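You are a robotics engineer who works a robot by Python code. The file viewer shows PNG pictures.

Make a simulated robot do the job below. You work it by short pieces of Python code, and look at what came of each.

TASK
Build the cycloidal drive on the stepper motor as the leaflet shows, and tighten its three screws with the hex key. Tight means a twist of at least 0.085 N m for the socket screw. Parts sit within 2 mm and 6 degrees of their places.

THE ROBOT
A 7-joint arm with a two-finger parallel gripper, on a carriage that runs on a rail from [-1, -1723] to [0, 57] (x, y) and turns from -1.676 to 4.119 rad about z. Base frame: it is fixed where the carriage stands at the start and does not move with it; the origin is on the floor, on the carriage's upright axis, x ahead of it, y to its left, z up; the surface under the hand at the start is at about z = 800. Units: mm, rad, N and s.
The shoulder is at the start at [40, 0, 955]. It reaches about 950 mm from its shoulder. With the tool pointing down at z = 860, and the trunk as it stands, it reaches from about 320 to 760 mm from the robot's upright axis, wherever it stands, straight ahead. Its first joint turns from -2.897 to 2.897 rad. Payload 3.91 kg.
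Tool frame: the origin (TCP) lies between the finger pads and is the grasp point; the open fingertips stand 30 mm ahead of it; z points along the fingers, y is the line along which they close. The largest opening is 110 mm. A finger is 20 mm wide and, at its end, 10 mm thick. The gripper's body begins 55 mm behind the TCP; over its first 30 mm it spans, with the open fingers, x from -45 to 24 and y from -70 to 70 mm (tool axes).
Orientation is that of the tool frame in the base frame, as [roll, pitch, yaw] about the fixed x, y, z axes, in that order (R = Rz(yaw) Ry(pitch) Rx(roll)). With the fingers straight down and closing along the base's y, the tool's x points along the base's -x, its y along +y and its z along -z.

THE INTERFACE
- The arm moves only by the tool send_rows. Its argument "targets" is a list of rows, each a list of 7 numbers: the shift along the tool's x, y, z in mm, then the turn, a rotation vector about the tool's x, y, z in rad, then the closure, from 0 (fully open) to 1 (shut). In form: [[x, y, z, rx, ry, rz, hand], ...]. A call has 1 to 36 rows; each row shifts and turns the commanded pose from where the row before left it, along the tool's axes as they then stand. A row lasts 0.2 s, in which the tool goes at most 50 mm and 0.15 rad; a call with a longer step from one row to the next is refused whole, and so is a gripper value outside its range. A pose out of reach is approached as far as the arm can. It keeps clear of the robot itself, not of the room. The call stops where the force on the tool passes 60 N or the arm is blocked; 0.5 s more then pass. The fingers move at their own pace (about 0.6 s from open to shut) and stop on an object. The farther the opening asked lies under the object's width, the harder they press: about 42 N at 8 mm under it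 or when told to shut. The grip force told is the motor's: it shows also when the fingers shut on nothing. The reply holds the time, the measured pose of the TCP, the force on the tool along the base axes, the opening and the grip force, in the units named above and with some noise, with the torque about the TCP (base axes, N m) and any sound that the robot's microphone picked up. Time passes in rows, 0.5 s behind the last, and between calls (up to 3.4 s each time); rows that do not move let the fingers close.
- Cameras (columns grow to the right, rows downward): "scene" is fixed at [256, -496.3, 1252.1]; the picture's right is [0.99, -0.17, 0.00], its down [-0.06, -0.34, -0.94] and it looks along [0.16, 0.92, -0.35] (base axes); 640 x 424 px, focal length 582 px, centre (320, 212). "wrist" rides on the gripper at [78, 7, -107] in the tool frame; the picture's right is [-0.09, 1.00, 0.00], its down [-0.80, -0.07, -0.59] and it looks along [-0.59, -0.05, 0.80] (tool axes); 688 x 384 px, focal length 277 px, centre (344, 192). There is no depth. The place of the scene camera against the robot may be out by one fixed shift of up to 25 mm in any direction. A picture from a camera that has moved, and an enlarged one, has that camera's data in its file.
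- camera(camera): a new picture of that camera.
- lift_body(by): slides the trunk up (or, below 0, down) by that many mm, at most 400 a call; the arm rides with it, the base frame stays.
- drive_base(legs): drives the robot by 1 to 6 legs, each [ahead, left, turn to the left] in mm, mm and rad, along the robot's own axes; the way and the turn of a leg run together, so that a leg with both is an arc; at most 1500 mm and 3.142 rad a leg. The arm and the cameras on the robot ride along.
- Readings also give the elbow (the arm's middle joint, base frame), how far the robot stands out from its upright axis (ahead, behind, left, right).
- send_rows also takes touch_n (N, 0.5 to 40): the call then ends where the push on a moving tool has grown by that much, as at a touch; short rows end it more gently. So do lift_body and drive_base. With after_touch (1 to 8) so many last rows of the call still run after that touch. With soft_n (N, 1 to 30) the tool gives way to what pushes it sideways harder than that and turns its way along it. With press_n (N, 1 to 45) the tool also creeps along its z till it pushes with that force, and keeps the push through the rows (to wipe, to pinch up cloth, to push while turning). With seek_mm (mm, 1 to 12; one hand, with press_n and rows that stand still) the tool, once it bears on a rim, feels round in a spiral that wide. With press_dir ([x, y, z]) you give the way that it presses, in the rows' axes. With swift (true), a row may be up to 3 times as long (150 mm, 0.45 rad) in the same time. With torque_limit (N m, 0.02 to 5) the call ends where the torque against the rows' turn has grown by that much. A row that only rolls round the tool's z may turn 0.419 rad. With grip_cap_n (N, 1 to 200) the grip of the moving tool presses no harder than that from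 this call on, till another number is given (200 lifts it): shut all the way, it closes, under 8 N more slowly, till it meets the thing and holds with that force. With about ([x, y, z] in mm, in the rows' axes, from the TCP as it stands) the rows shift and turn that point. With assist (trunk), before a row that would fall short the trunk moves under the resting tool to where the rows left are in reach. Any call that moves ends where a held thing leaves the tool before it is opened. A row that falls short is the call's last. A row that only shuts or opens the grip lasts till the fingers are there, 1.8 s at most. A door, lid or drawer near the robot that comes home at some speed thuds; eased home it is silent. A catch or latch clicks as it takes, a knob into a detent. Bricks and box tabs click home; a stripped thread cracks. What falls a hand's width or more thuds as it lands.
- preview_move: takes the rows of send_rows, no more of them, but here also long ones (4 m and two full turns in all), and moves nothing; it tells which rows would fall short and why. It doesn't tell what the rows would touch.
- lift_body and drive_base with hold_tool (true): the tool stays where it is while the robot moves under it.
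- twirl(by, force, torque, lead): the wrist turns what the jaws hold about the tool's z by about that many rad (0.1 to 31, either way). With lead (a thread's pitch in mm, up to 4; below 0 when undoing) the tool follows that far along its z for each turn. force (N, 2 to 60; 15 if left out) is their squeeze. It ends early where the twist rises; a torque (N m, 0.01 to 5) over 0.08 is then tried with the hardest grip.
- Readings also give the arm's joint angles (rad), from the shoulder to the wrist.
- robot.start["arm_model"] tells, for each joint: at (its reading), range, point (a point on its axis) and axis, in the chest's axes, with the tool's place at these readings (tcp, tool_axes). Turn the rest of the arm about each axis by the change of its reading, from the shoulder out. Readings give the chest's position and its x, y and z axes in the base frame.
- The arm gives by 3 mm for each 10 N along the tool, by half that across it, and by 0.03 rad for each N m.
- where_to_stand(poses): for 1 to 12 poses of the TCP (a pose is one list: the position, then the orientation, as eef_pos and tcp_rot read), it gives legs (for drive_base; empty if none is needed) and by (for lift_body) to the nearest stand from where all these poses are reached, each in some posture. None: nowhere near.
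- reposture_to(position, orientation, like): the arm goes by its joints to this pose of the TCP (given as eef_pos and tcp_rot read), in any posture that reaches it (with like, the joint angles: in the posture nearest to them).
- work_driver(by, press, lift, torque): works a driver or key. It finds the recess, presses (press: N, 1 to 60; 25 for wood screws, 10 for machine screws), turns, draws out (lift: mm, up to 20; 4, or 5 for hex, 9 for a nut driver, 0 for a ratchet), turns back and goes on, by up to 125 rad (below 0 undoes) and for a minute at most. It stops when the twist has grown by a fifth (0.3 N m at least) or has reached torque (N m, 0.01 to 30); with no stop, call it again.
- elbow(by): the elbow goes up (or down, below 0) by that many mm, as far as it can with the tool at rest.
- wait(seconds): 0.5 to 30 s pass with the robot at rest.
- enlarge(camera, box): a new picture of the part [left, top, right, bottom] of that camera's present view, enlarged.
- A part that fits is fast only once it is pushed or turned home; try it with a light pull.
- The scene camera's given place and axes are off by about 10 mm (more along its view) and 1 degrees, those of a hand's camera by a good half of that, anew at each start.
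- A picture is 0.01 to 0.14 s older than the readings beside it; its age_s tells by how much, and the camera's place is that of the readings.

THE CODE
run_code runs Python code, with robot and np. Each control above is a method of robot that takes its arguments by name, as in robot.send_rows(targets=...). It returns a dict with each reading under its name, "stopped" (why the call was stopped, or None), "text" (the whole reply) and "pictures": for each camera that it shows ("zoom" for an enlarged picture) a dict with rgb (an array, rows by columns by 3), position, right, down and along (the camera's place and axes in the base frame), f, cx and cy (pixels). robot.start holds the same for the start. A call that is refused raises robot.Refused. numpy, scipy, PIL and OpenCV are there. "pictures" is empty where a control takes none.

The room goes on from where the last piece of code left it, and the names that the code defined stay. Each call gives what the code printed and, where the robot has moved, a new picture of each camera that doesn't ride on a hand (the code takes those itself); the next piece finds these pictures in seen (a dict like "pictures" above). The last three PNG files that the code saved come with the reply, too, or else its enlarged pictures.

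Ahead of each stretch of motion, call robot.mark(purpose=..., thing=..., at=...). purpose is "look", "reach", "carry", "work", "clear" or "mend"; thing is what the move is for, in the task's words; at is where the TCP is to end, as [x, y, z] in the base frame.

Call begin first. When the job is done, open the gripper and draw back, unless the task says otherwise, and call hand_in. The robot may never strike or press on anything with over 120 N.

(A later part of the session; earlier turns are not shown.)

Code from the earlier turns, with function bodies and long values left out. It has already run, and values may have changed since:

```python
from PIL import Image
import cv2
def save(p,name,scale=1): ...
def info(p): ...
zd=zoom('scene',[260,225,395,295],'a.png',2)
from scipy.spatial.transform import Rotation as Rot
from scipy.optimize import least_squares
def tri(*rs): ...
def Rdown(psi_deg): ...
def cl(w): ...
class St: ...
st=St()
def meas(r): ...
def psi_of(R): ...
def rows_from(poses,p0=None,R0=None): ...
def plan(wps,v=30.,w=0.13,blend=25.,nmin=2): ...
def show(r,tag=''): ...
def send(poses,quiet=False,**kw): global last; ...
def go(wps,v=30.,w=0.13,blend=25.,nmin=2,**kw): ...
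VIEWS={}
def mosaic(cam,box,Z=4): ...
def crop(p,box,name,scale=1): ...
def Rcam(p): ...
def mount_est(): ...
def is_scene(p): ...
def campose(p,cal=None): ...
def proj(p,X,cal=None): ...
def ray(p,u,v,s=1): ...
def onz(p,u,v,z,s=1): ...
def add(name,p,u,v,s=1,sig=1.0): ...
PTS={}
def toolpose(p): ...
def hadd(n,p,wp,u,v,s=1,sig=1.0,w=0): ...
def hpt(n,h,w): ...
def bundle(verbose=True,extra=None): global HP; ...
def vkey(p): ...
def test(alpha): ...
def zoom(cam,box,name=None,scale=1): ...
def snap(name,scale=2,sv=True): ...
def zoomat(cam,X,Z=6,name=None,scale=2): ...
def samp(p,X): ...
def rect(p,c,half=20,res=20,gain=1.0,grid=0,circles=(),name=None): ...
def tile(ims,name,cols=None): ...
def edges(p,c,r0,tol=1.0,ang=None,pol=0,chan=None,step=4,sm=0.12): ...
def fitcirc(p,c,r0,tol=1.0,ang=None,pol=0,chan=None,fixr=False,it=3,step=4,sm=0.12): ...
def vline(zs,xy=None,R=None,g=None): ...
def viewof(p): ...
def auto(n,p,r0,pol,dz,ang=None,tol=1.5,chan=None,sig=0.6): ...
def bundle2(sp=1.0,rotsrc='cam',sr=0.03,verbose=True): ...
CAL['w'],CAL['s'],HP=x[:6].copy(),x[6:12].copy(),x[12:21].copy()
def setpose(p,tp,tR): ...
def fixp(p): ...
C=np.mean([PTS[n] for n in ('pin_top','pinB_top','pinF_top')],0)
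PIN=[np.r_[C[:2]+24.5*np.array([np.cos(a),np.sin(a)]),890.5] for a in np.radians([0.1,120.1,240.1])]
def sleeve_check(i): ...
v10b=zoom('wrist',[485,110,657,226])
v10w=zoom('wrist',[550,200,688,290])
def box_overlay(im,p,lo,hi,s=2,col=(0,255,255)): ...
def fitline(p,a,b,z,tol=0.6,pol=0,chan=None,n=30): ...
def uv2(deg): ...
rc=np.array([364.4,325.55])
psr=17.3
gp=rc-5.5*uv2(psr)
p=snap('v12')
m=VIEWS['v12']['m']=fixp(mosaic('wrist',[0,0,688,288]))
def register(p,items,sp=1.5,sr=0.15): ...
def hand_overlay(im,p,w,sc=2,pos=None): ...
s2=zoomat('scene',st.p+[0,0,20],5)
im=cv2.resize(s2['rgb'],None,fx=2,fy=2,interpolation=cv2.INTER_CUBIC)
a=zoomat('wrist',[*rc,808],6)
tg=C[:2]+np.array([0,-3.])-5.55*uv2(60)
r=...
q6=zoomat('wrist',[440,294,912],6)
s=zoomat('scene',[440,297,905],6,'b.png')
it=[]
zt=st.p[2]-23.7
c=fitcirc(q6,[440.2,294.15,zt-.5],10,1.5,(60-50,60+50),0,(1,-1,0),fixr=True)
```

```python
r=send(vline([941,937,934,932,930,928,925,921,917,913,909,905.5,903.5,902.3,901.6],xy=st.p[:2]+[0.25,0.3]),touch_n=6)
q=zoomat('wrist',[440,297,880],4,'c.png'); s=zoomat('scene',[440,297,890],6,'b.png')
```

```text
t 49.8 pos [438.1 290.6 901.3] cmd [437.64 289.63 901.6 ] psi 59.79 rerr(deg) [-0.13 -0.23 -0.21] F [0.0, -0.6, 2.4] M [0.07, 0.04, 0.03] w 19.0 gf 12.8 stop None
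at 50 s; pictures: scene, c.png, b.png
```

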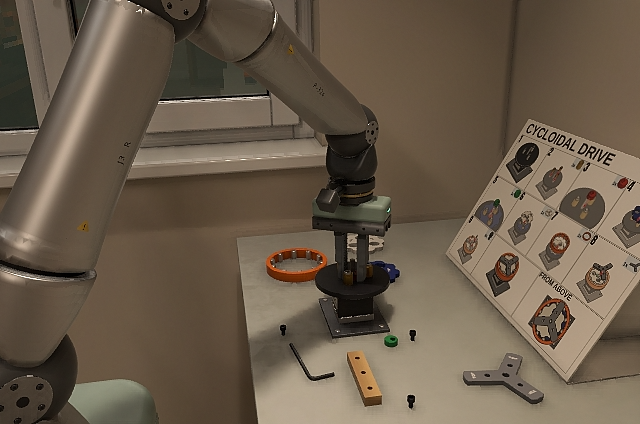

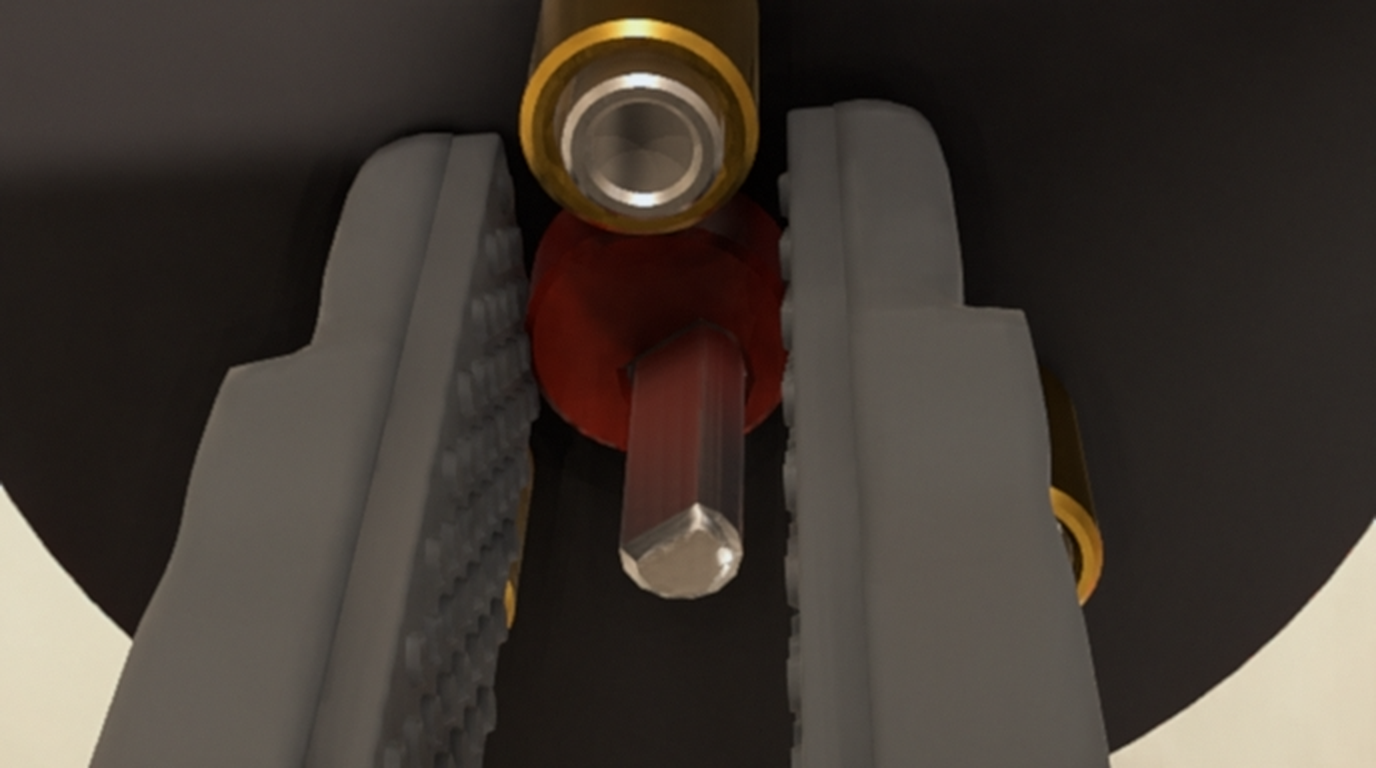

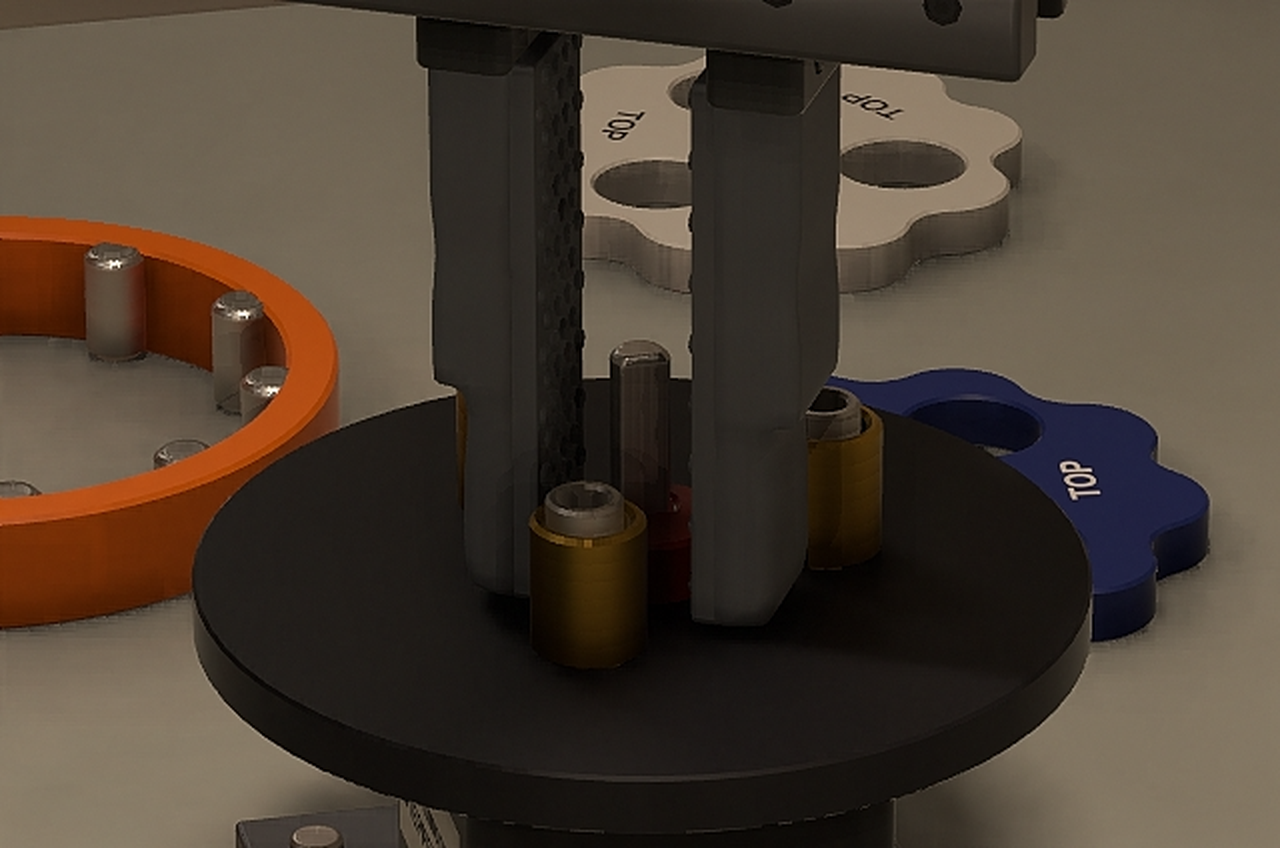

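```python
bc=onz(VIEWS['v10']['full'],1128,354,808,2); wcn=onz(VIEWS['v10']['full'],1297,501,808,2); print(bc,wcn,onz(zd,973,255,808,2),onz(zd,348,430,817,2))
rgc=onz(zd,348,430,817,2)
tile([rect(VIEWS['v4']['m'],bc,52,6.5,1.6,grid=10),rect(v10b,bc,52,6.5,1.6,grid=10),rect(v10w,wcn,52,6.5,1.2,grid=10),rect(zd,wcn,52,6.5,1.2,grid=10)],'a.png',2)
tile([rect(VIEWS['v12']['m'],rgc,62,6,1.3,grid=10),rect(VIEWS['v1']['m'],rgc,62,6,1.3,grid=10)],'b.png')
```

```text
[513.87 432.21 808.  ] [525.9  571.76 808.  ] [526.47 572.19 808.  ] [377.19 492.55 817.  ]
at 50 s; pictures: a.png, b.png
```

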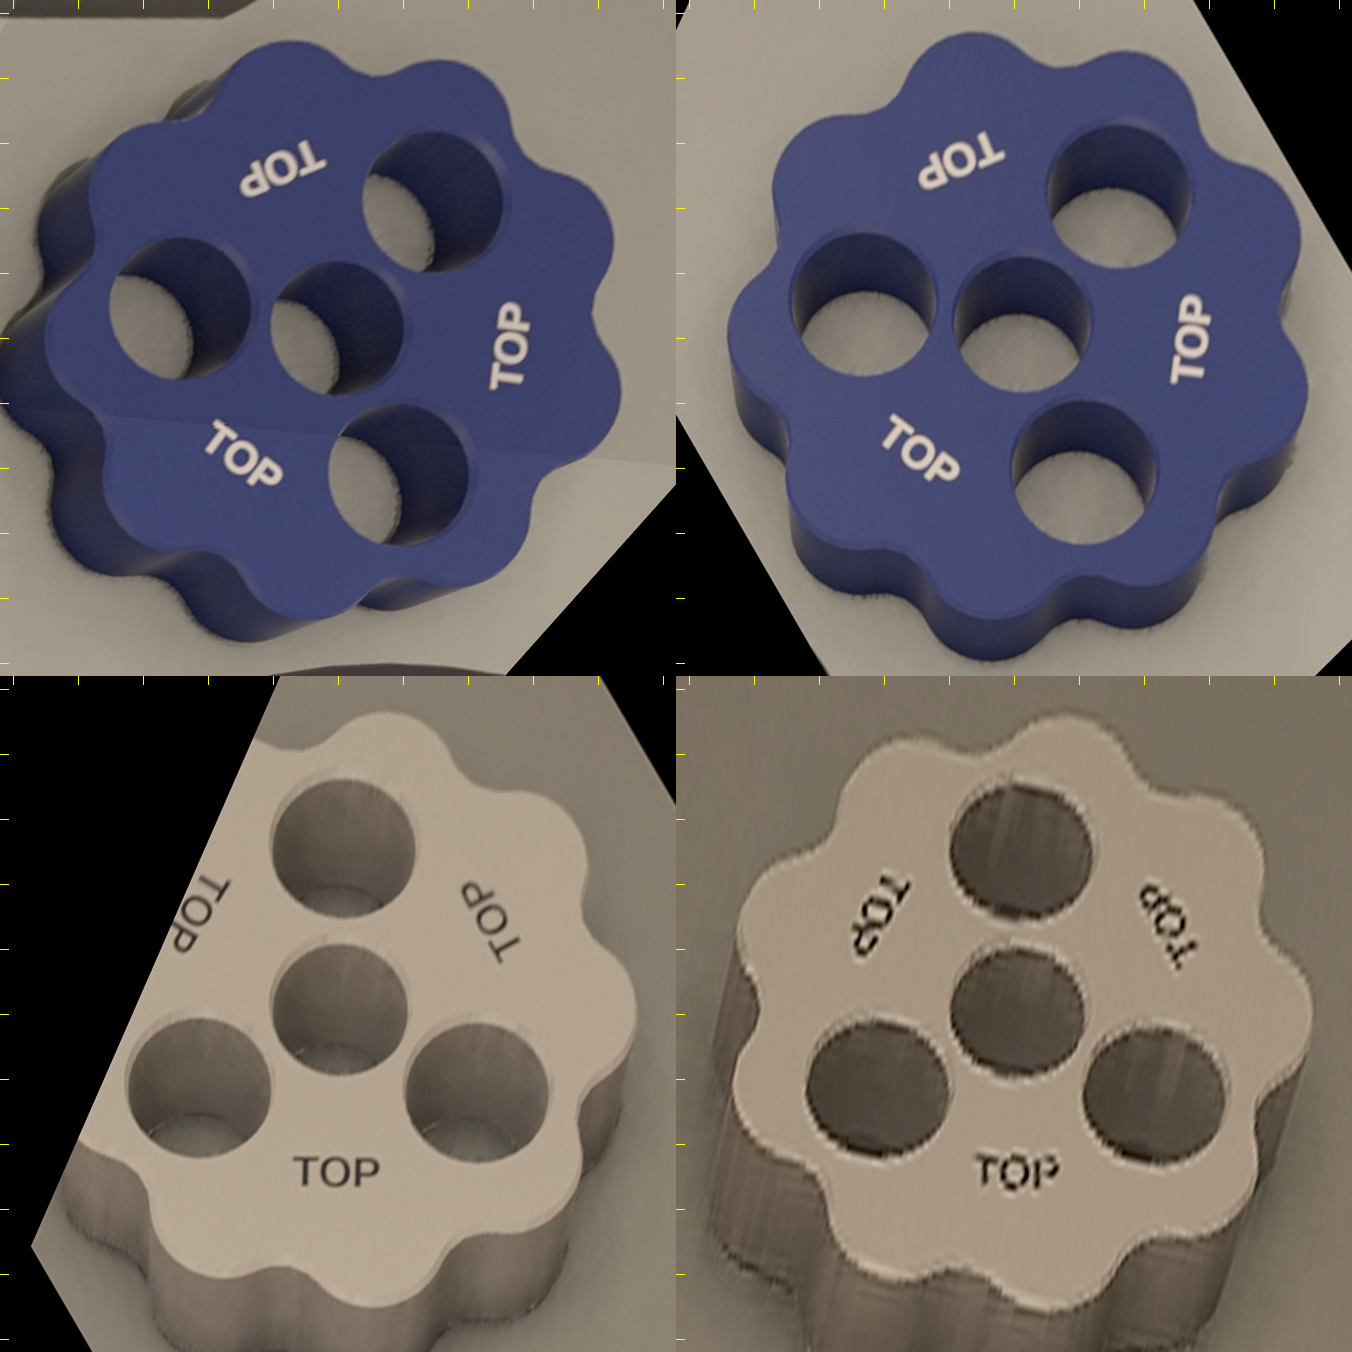

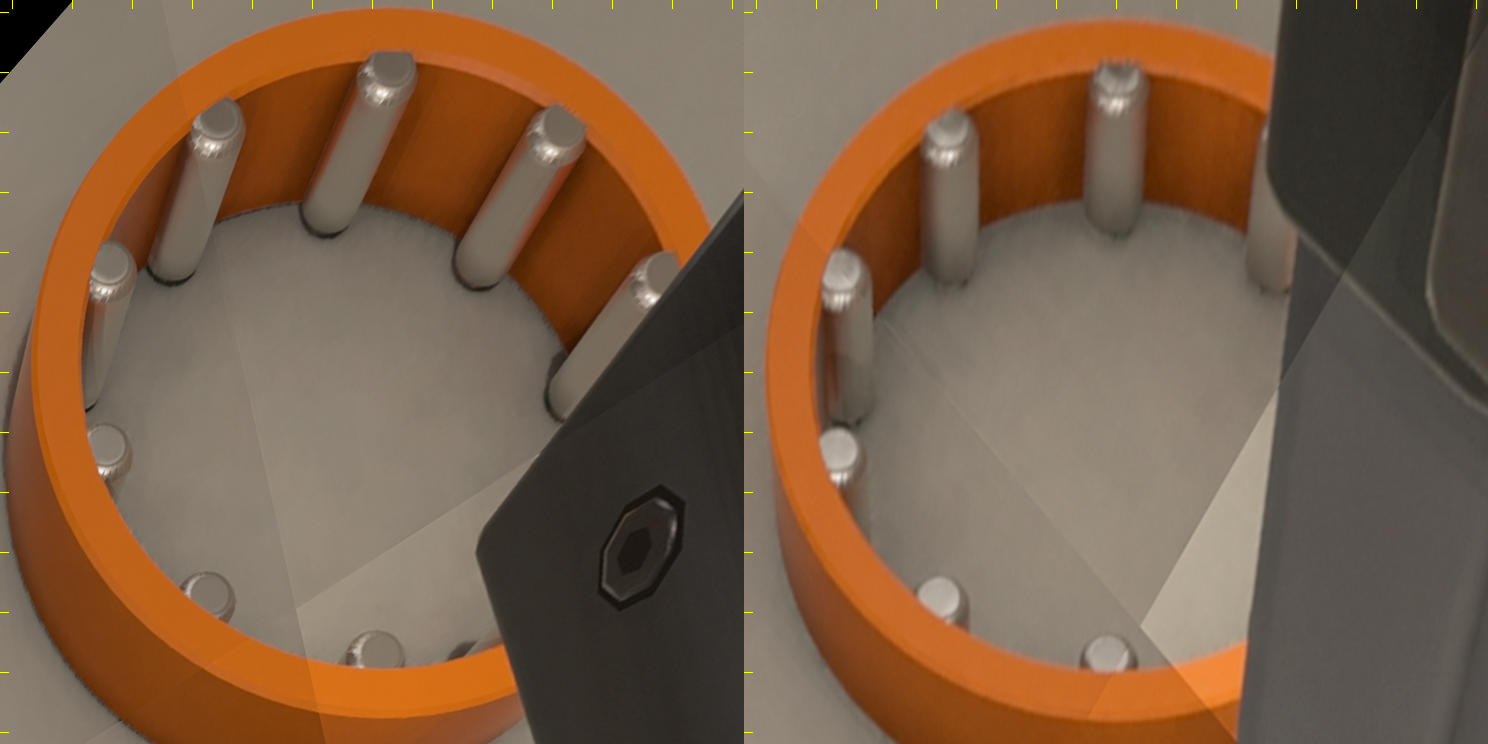

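```python
robot.mark(purpose='clear',thing='red cam',at=[st.p[0],st.p[1],945])
send([(st.p,st.R,cl(26))],quiet=True)
bc=np.array([514.3,434.0]); psb=92.5; gp=bc+1.7*uv2(182.5)
robot.mark(purpose='reach',thing='blue disc',at=[gp[0],gp[1],831.7])
r=go([([st.p[0],st.p[1],950],Rdown(60),cl(26)),([gp[0]-10,gp[1]-25,940],Rdown(88),cl(100)),([gp[0],gp[1],868],Rdown(psb),cl(103))],v=30,blend=20)
p=snap('v13'); a=zoomat('wrist',[*bc,808],2.8); s=zoomat('scene',[440,297,890],6,'b.png')
def disc_holes(p,c,z,a0,tol=2.0,which=(0,1,2),verbose=True):
    H=[];
    c0=fitcirc(p,[*c,z],10.3,tol,None,0)
    if verbose: print('centre',c0)
    for k in which:
        h=fitcirc(p,[*(c0[0][:2]+24.5*uv2(a0+120*k)),z],10.8,tol,None,0); H.append(h[0][:2])
        if verbose: print(' hole',h,round(np.degrees(np.arctan2(*(h[0]-c0[0])[1::-1]))%120,2),round(np.linalg.norm(h[0]-c0[0]),2))
    return c0[0],np.array(H)
c0,H=disc_holes(a,bc,807.4,52.5)
rect(a,[*bc,807.4],52,8,1.6,grid=10,name='a.png',circles=[(*c0[:2],10.3)]+[(*h,10.8) for h in H]);
```

```text
t 53.2 pos [512.6 433.5 867.5] cmd [512.6  433.93 868.  ] psi 92.45 rerr(deg) [-0.05 -0.27 -0.05] F [0.3, 0.3, -0.3] M [0.02, -0.01, -0.04] w 102.1 gf 0.1 stop None
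centre (array([514.93, 434.17, 807.4 ]), 10.45, 0.053, 68)
 hole (array([529.84, 453.85, 807.4 ]), 11.01, 0.058, 71) 52.86 24.7
 hole (array([490.42, 437.35, 807.4 ]), 11.06, 0.058, 73) 52.59 24.72
 hole (array([524.39, 411.41, 807.4 ]), 11.09, 0.037, 82) 52.59 24.65
at 53 s; pictures: scene, w.png, b.png, a.png
```

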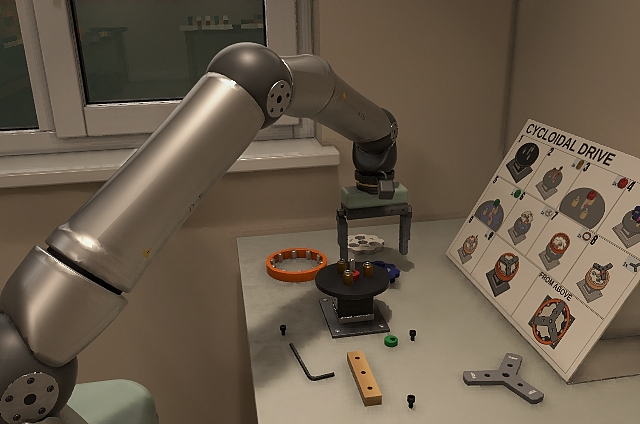

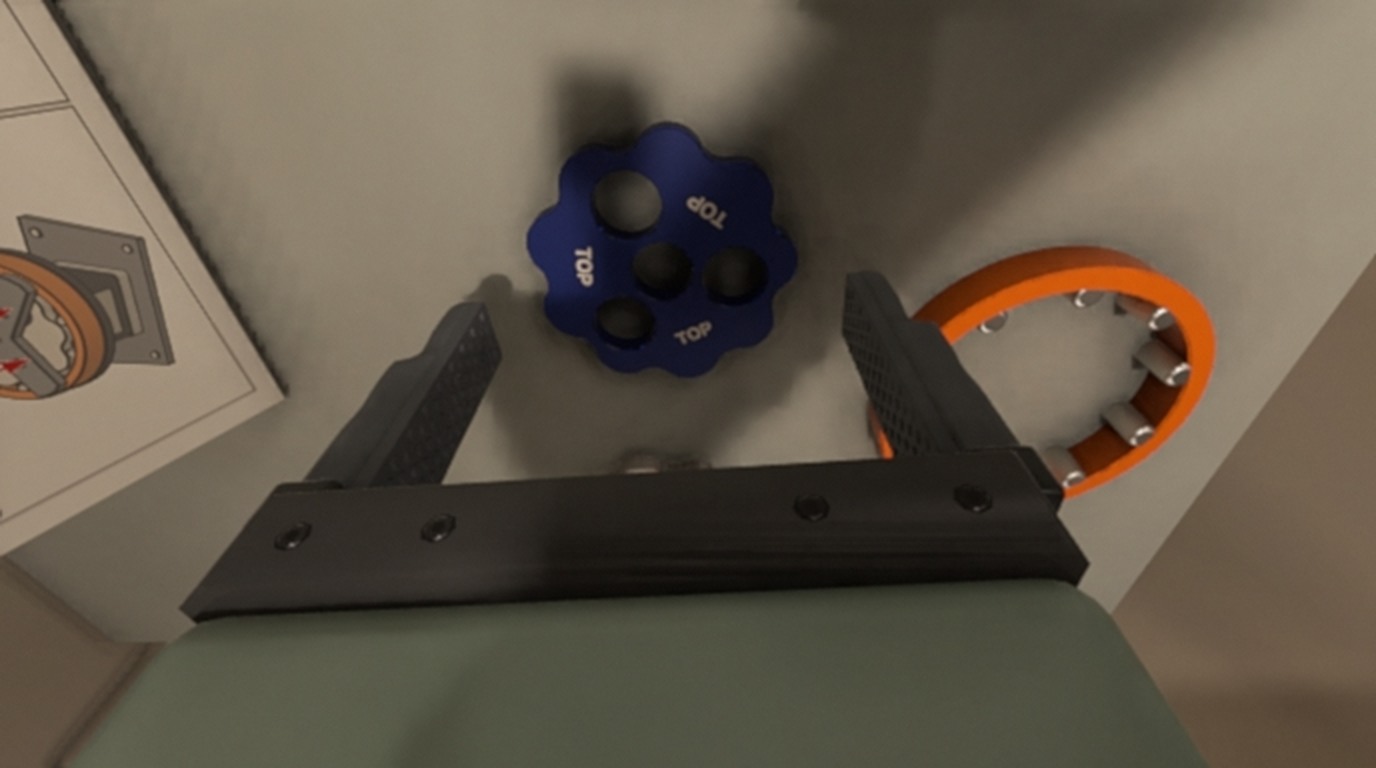

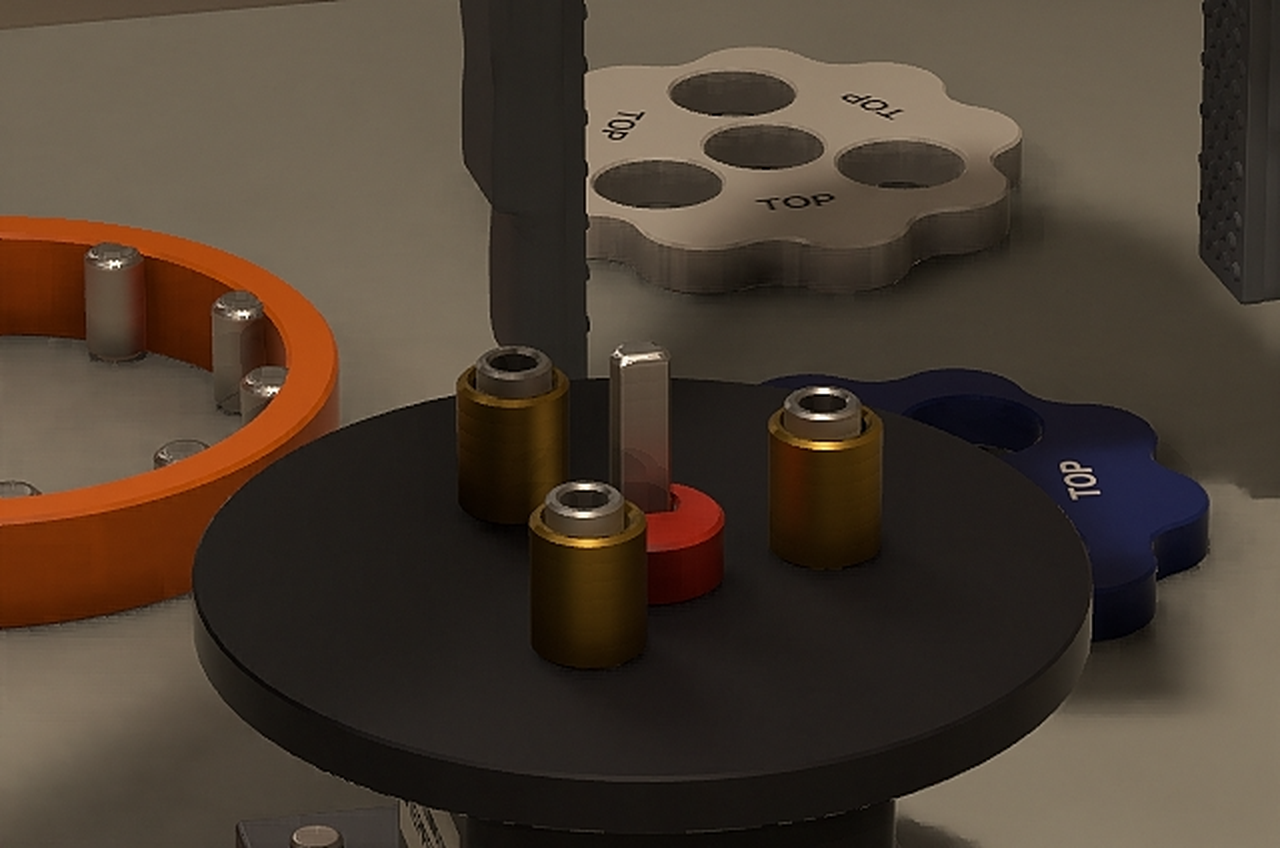

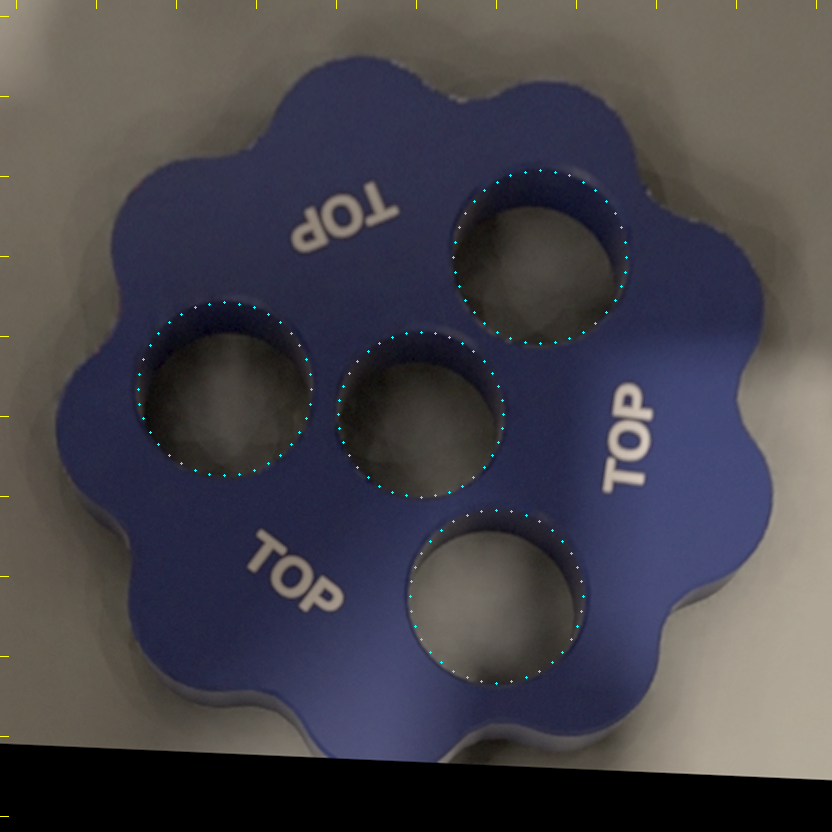

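```python
v13r=zoom('wrist',[420,110,620,260])
gp=np.array([514.9,433.7])+1.6*uv2(182.6)
r=go([([gp[0],gp[1],833],Rdown(92.6),cl(97))],v=15,touch_n=6)
assert not r['stopped']
r=send([(st.p,st.R,1.0)],grip_cap_n=20)
a=zoomat('wrist',[*bc,808],2.4)
c0,H=disc_holes(a,[514.9,434],808.2,52.5); print('in tool',(c0-st.p)@st.R)
rect(a,[*bc,808.2],56,8,1.6,grid=10,name='a.png',circles=[(*c0[:2],10.3)]+[(*h,10.8) for h in H]);
```

```text
t 55.2 pos [513.3 433.9 832.2] cmd [513.3  433.63 833.  ] psi 92.74 rerr(deg) [ 0.01 -0.21  0.14] F [-1.0, 0.1, -0.5] M [0.0, -0.01, 0.01] w 99.3 gf 0.1 stop None
 t 56.4 pos [513.8 434.7 831.8] cmd [513.3  433.63 833.  ] psi 92.74 rerr(deg) [ 0.01 -0.21  0.14] F [0.6, -0.3, -0.1] M [-0.02, -0.04, 0.0] w 87.5 gf 20.2 stop None
centre (array([514.4 , 433.38, 808.2 ]), 10.43, 0.064, 74)
 hole (array([529.3, 452.9, 808.2]), 11.04, 0.092, 53) 52.66 24.56
 hole (array([490.01, 436.62, 808.2 ]), 11.02, 0.057, 72) 52.42 24.61
 hole (array([523.86, 410.66, 808.2 ]), 11.04, 0.025, 89) 52.61 24.61
in tool [ 0.3  -1.09 24.8 ]
at 56 s; pictures: scene, a.png
```

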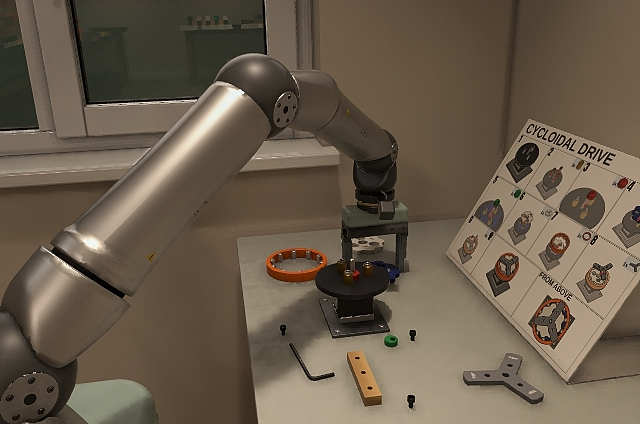

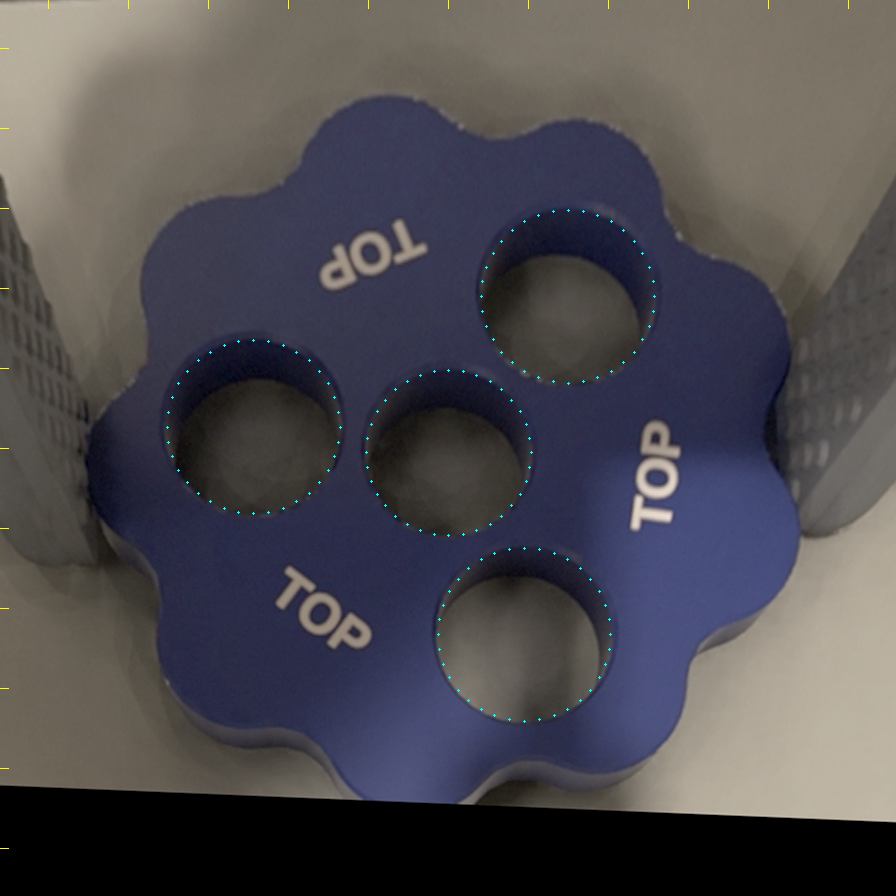

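```python
dt=np.array([0.3,-1.09,0]); Rp=Rdown(40.15); tg=np.array([C[0],C[1]-3,0])-Rp@dt
robot.mark(purpose='carry',thing='blue disc',at=[tg[0],tg[1],902])
r=go([([513,432,900],Rdown(88),1.0),([495,400,948],Rdown(72),1.0),([tg[0],tg[1],947],Rp,1.0),([tg[0],tg[1],939],Rp,1.0)],v=28,w=0.13,blend=18)
q=zoomat('wrist',[440,295,905],2.4,'c.png'); s=zoomat('scene',[440,297,900],5,'b.png')
c0,H=disc_holes(q,[C[0],C[1]-3],st.p[2]-24.5,0.1)
pl=fitcirc(q,[*C[:2],869.5],58.4,3,(100,330),1); print('plate',pl)
tile([rect(q,[*C[:2],889.8],42,8,1.8,grid=10,circles=[(*P[:2],5) for P in PIN]),rect(q,[*C[:2],899.3],42,8,1.8,grid=10,circles=[(*C[:2],4)])],'a.png')
```

```text
t 59.1 pos [439.4 295.6 938.2] cmd [439.69 295.16 939.  ] psi 40.37 rerr(deg) [ 0.09 -0.15  0.22] F [-0.2, 0.4, -0.8] M [0.0, 0.0, -0.03] w 87.5 gf 20.8 stop None
centre (array([440.07, 294.12, 914.5 ]), 10.41, 0.047, 74)
 hole (array([464.69, 294.31, 914.5 ]), 10.95, 0.055, 75) 0.44 24.62
 hole (array([427.72, 315.4 , 914.5 ]), 11.01, 0.045, 75) 0.14 24.6
 hole (array([427.83, 272.84, 914.5 ]), 11.0, 0.025, 77) 0.09 24.55
plate (array([440.64, 296.9 , 869.5 ]), 58.94, 0.027, 29)
at 59 s; pictures: scene, c.png, b.png, a.png
```

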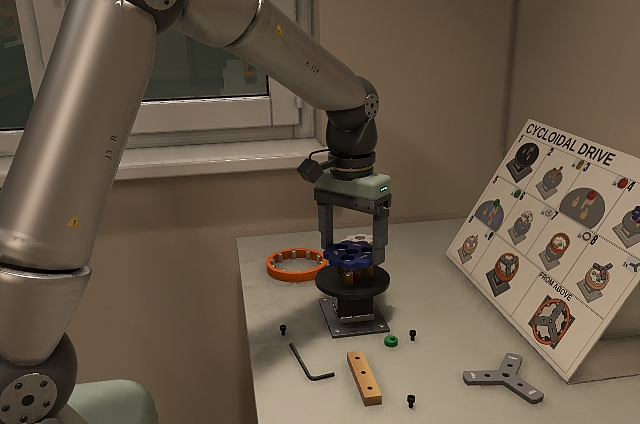

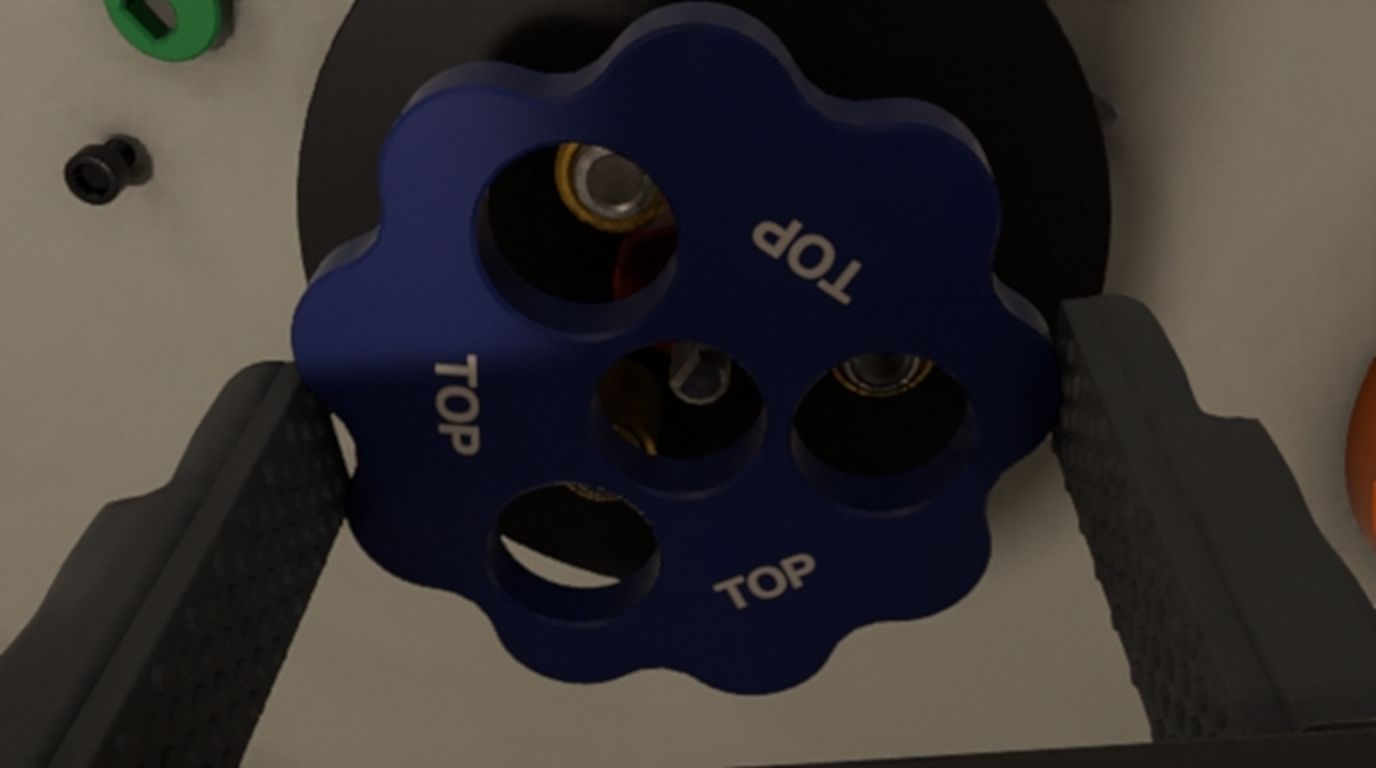

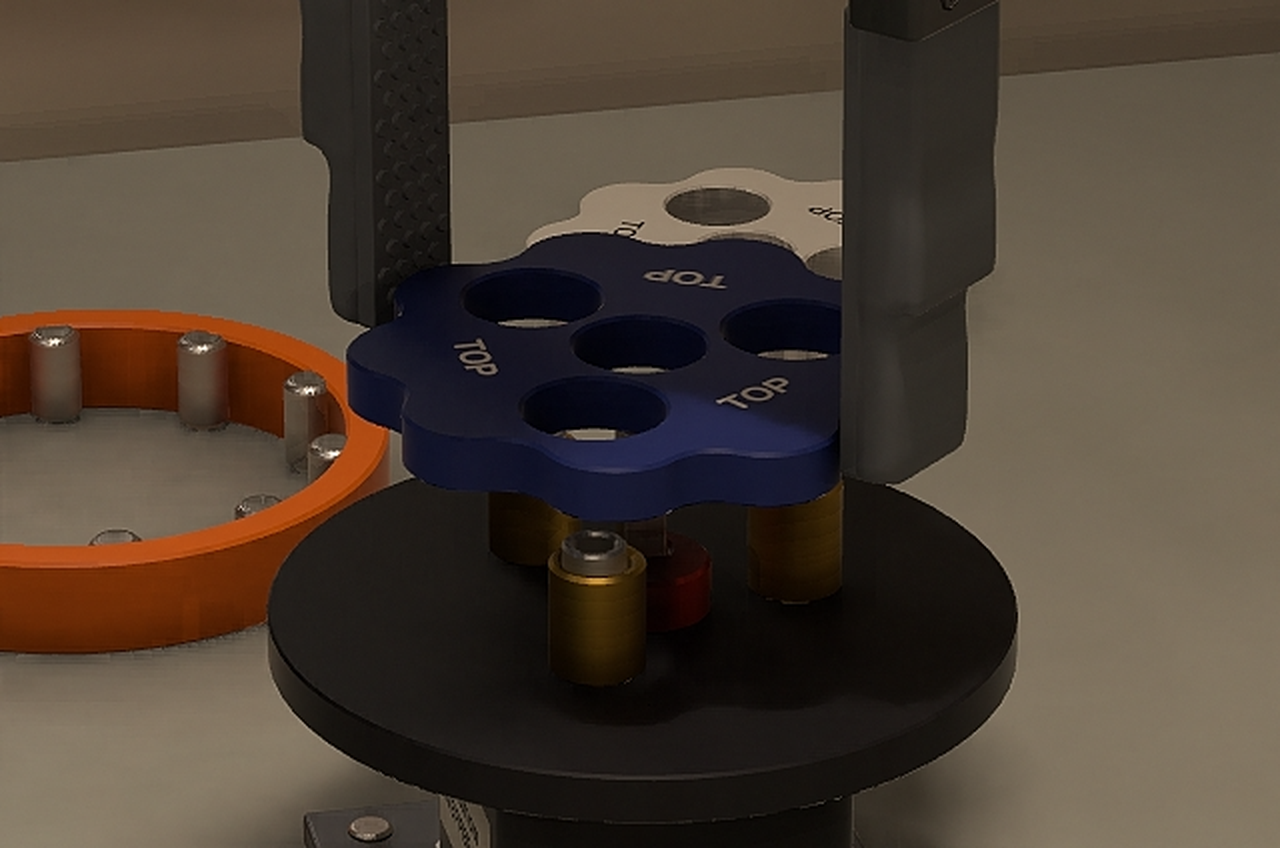

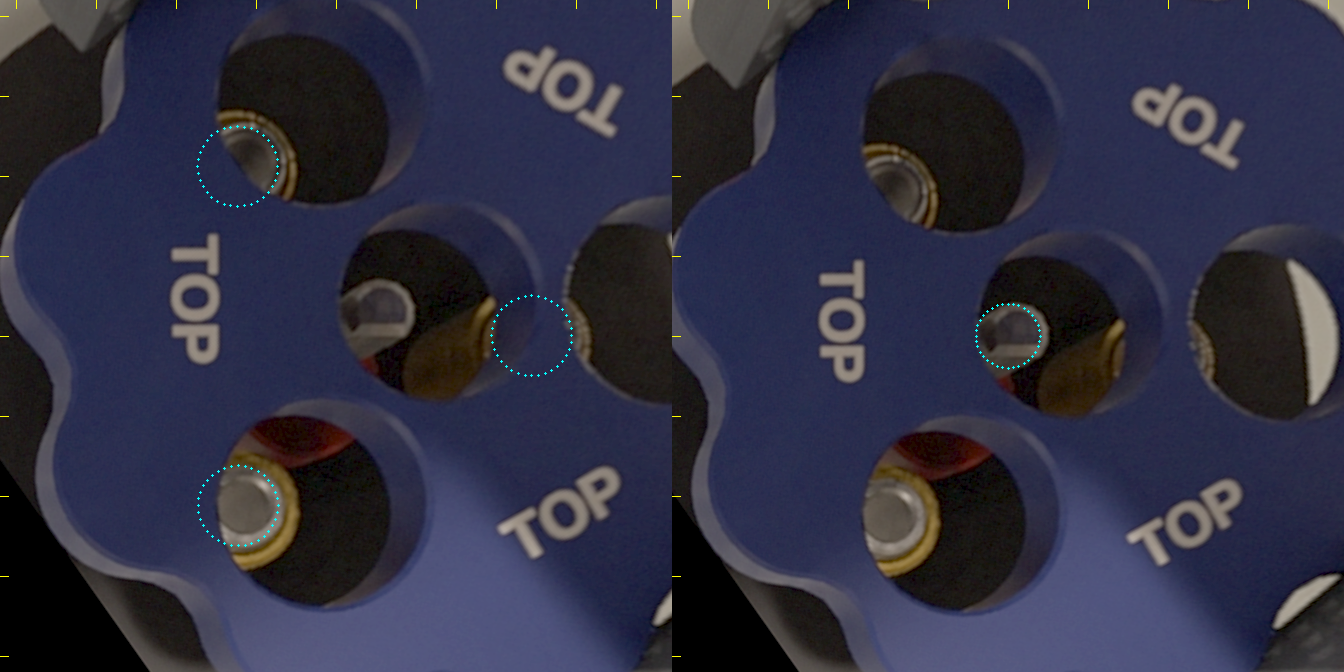

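```python
z=zoomat('wrist',PIN[2],6); f_=fitcirc(z,PIN[2]-[0,0,.7]+[.6,0,0],3.2,0.8,None,1); print(f_[0]-PIN[2],f_[1:])
z=zoomat('wrist',[*C[:2],899],6); f2_=fitcirc(z,[C[0]+.8,C[1],899.3],4,0.8,(-30,110),-1,fixr=True); print(f2_[0]-C,f2_[1:])
print('scene disc',onz(s,639,343,st.p[2]-24.2,2), tri(ray(s,639,343,2),ray(q,*proj(q,c0+[0,0,.5]))))
r=send(vline([935,930,925,922,920,918,915,912,910,908,905.5,903.5,902.4,901.7],xy=st.p[:2]+[0.65,-0.05]),touch_n=7)
q=zoomat('wrist',[440,295,880],2.4,'c.png'); s=zoomat('scene',[440,297,885],5,'b.png')
```

```text
[ 0.88 -0.34 -0.7 ] (3.39, 0.04, 66)
[0.88 0.01 8.72] (4.0, 0.027, 35)
scene disc [439.34 294.68 914.8 ] (array([439.51, 293.99, 915.28]), [0.37, 0.37])
 t 62.3 pos [440.8 295.8 901.7] cmd [440.34 295.11 901.7 ] psi 39.97 rerr(deg) [-0.   -0.23 -0.18] F [0.5, 1.4, 2.6] M [-0.09, 0.03, 0.0] w 87.5 gf 19.2 stop None
at 62 s; pictures: scene, c.png, b.png
```

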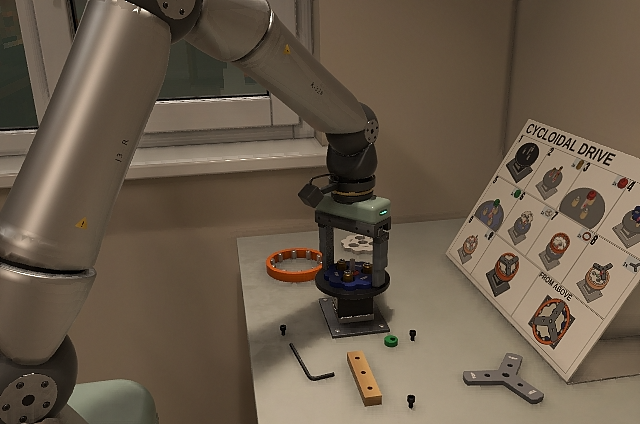

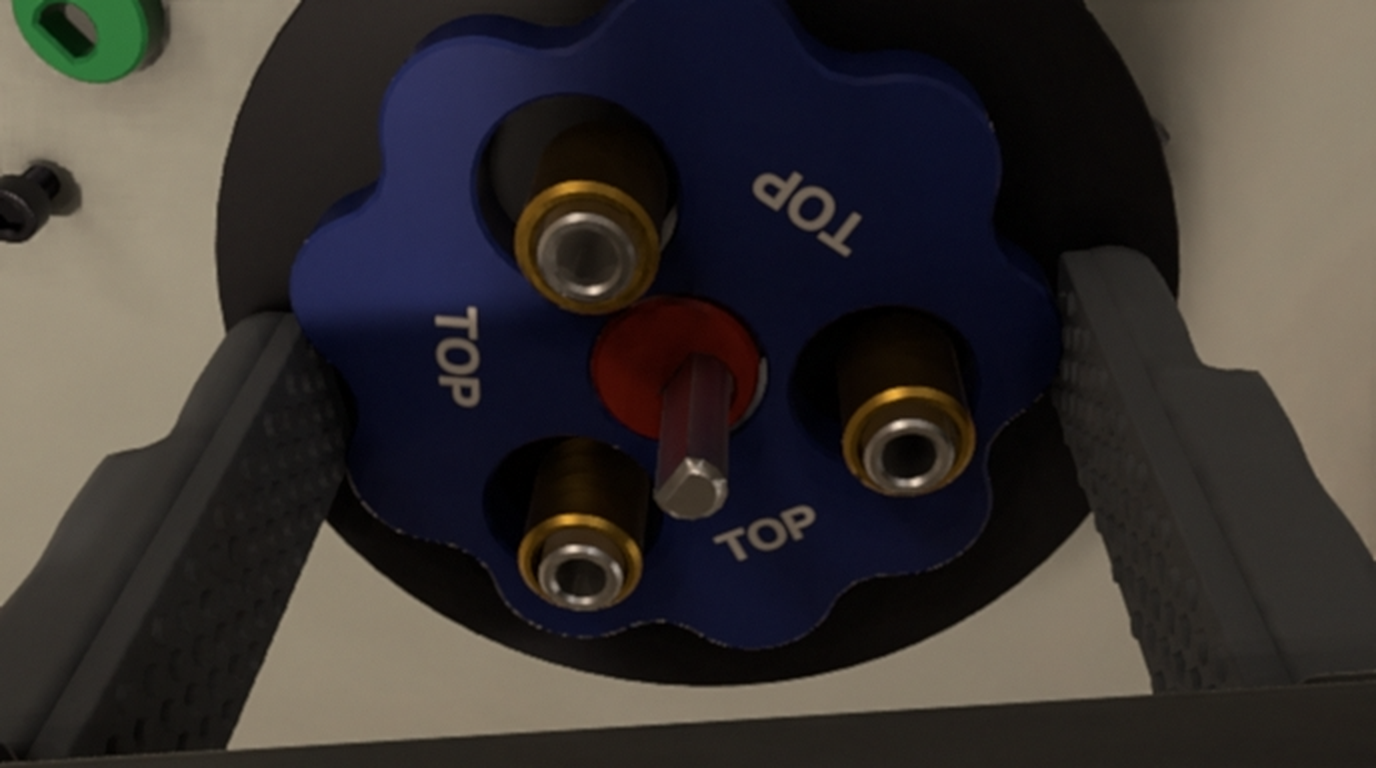

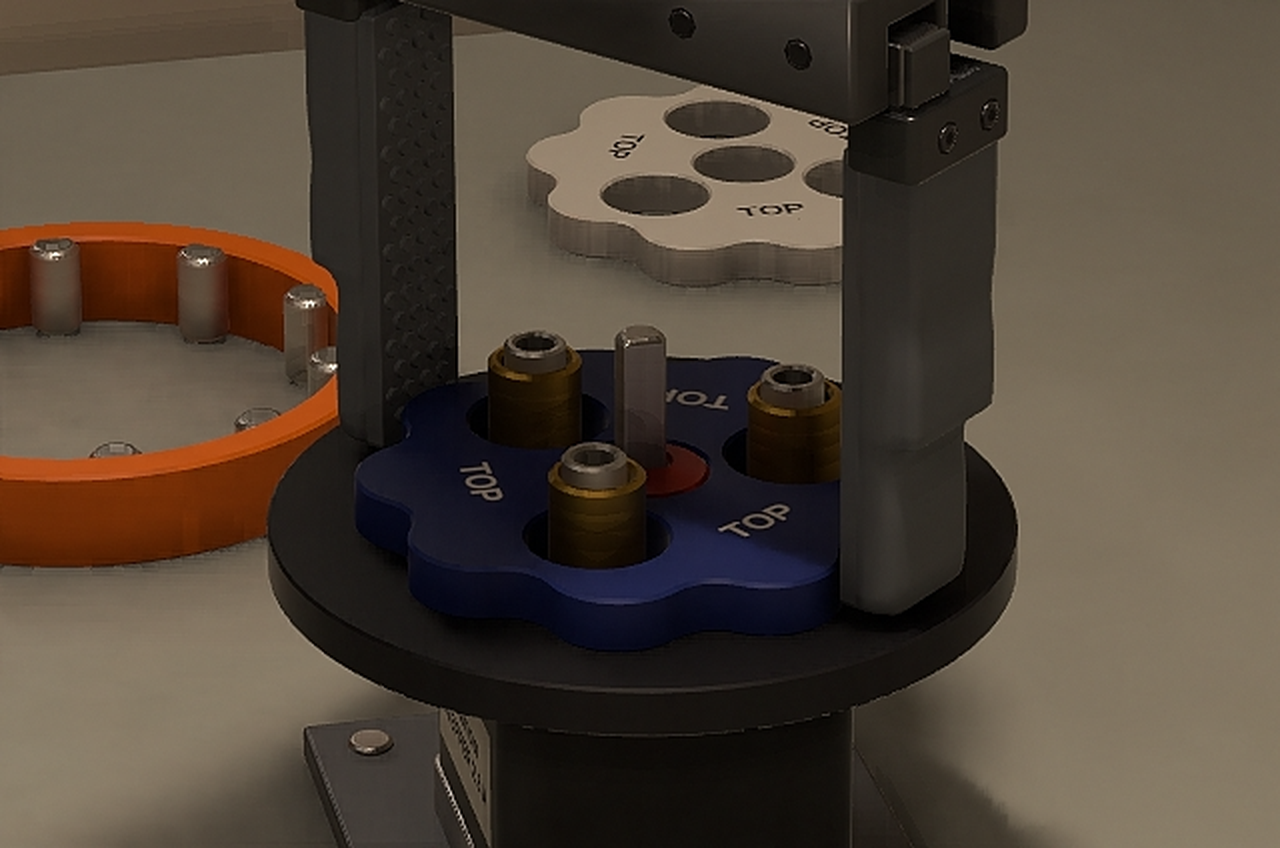

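```python
gc=PTS['green_top']; gz=zoomat('wrist',gc,6); ims=[]
for p_,an in ((gz,(-110,40)),(VIEWS['v2']['m'],(-70,90))):
    c=fitcirc(p_,gc-[0,0,.5],10,1.5,an,0,(1,-1,0)); print(c)
    ims.append(rect(p_,[c[0][0],c[0][1],808],12,28,1.3,grid=1,circles=[(*c[0][:2],10),(*(c[0][:2]+3*uv2(-14)),5)]))
    hc=c[0][:2]+3*uv2(-14)
    print(fitline(p_,hc+2.9*uv2(-14)-2.3*uv2(76),hc+2.9*uv2(-14)+2.3*uv2(76),808,0.9))
tile(ims,'a.png')
```

```text
(array([477.65, 205.68, 807.47]), 9.92, 0.013, 38)
(array([482.25, 202.16]), array([483.68, 206.55]), 71.94, 0.0)
(array([477.28, 205.67, 807.47]), 9.85, 0.016, 40)
(array([481.77, 202.18]), array([483.2 , 206.56]), 71.96, 0.01)
at 62 s; pictures: a.png
```

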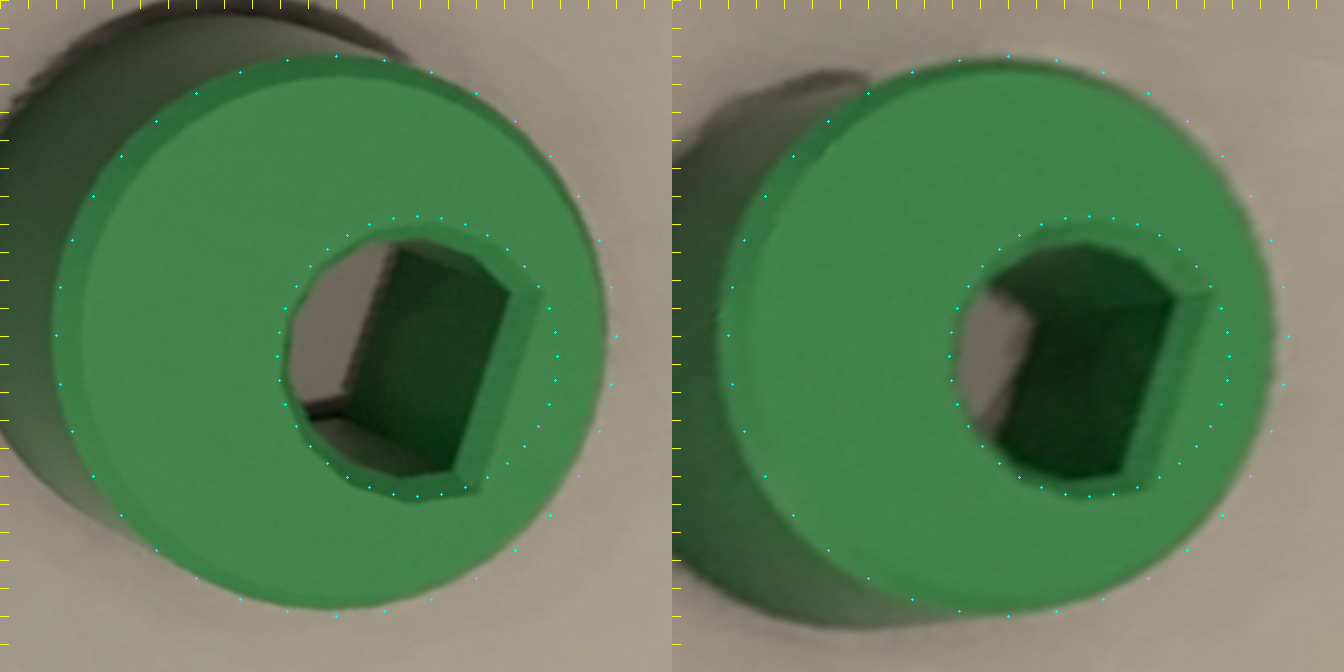

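```python
robot.mark(purpose='clear',thing='blue disc',at=[st.p[0],st.p[1],945])
send([(st.p,st.R,cl(98))],quiet=True)
gc=np.array([477.3,205.7]); psg=12.0; gp=gc-5.5*uv2(psg)
robot.mark(purpose='reach',thing='green cam',at=[gp[0],gp[1],832])
r=go([([st.p[0],st.p[1],950],Rdown(40),cl(98)),([gp[0],gp[1],945],Rdown(psg),cl(30)),([gp[0],gp[1],858],Rdown(psg),cl(28))],v=28,blend=18)
p=snap('v14'); a=zoomat('wrist',[*gc,808],6); s=zoomat('scene',[460,260,850],4,'b.png'); VIEWS['v14']['m']=fixp(mosaic('wrist',[0,0,688,288]))
c=fitcirc(a,[*gc,807.5],10,2,(psg-80,psg+80),0,(1,-1,0)); print(c)
rect(a,[*gc,808],14,20,1.4,grid=1,name='a.png',circles=[(*c[0][:2],c[1])]);
```

```text
t 65.8 pos [473.7 206.7 896.6] cmd [473.7 206.7 896.6] psi 12.18 rerr(deg) [0. 0. 0.] F [0.7, -0.6, 4.7] M [0.12, 0.1, 0.01] w 61.8 gf 0.2 stop stopped in row 11: the force on the tool passed its limit at 67 N (the readings are from after the stop); the commanded pose is now the measured one
(array([476.07, 205.68, 807.5 ]), 9.95, 0.036, 35)
at 66 s; hardest force stop 67 N; pictures: scene, w.png, b.png, a.png
```

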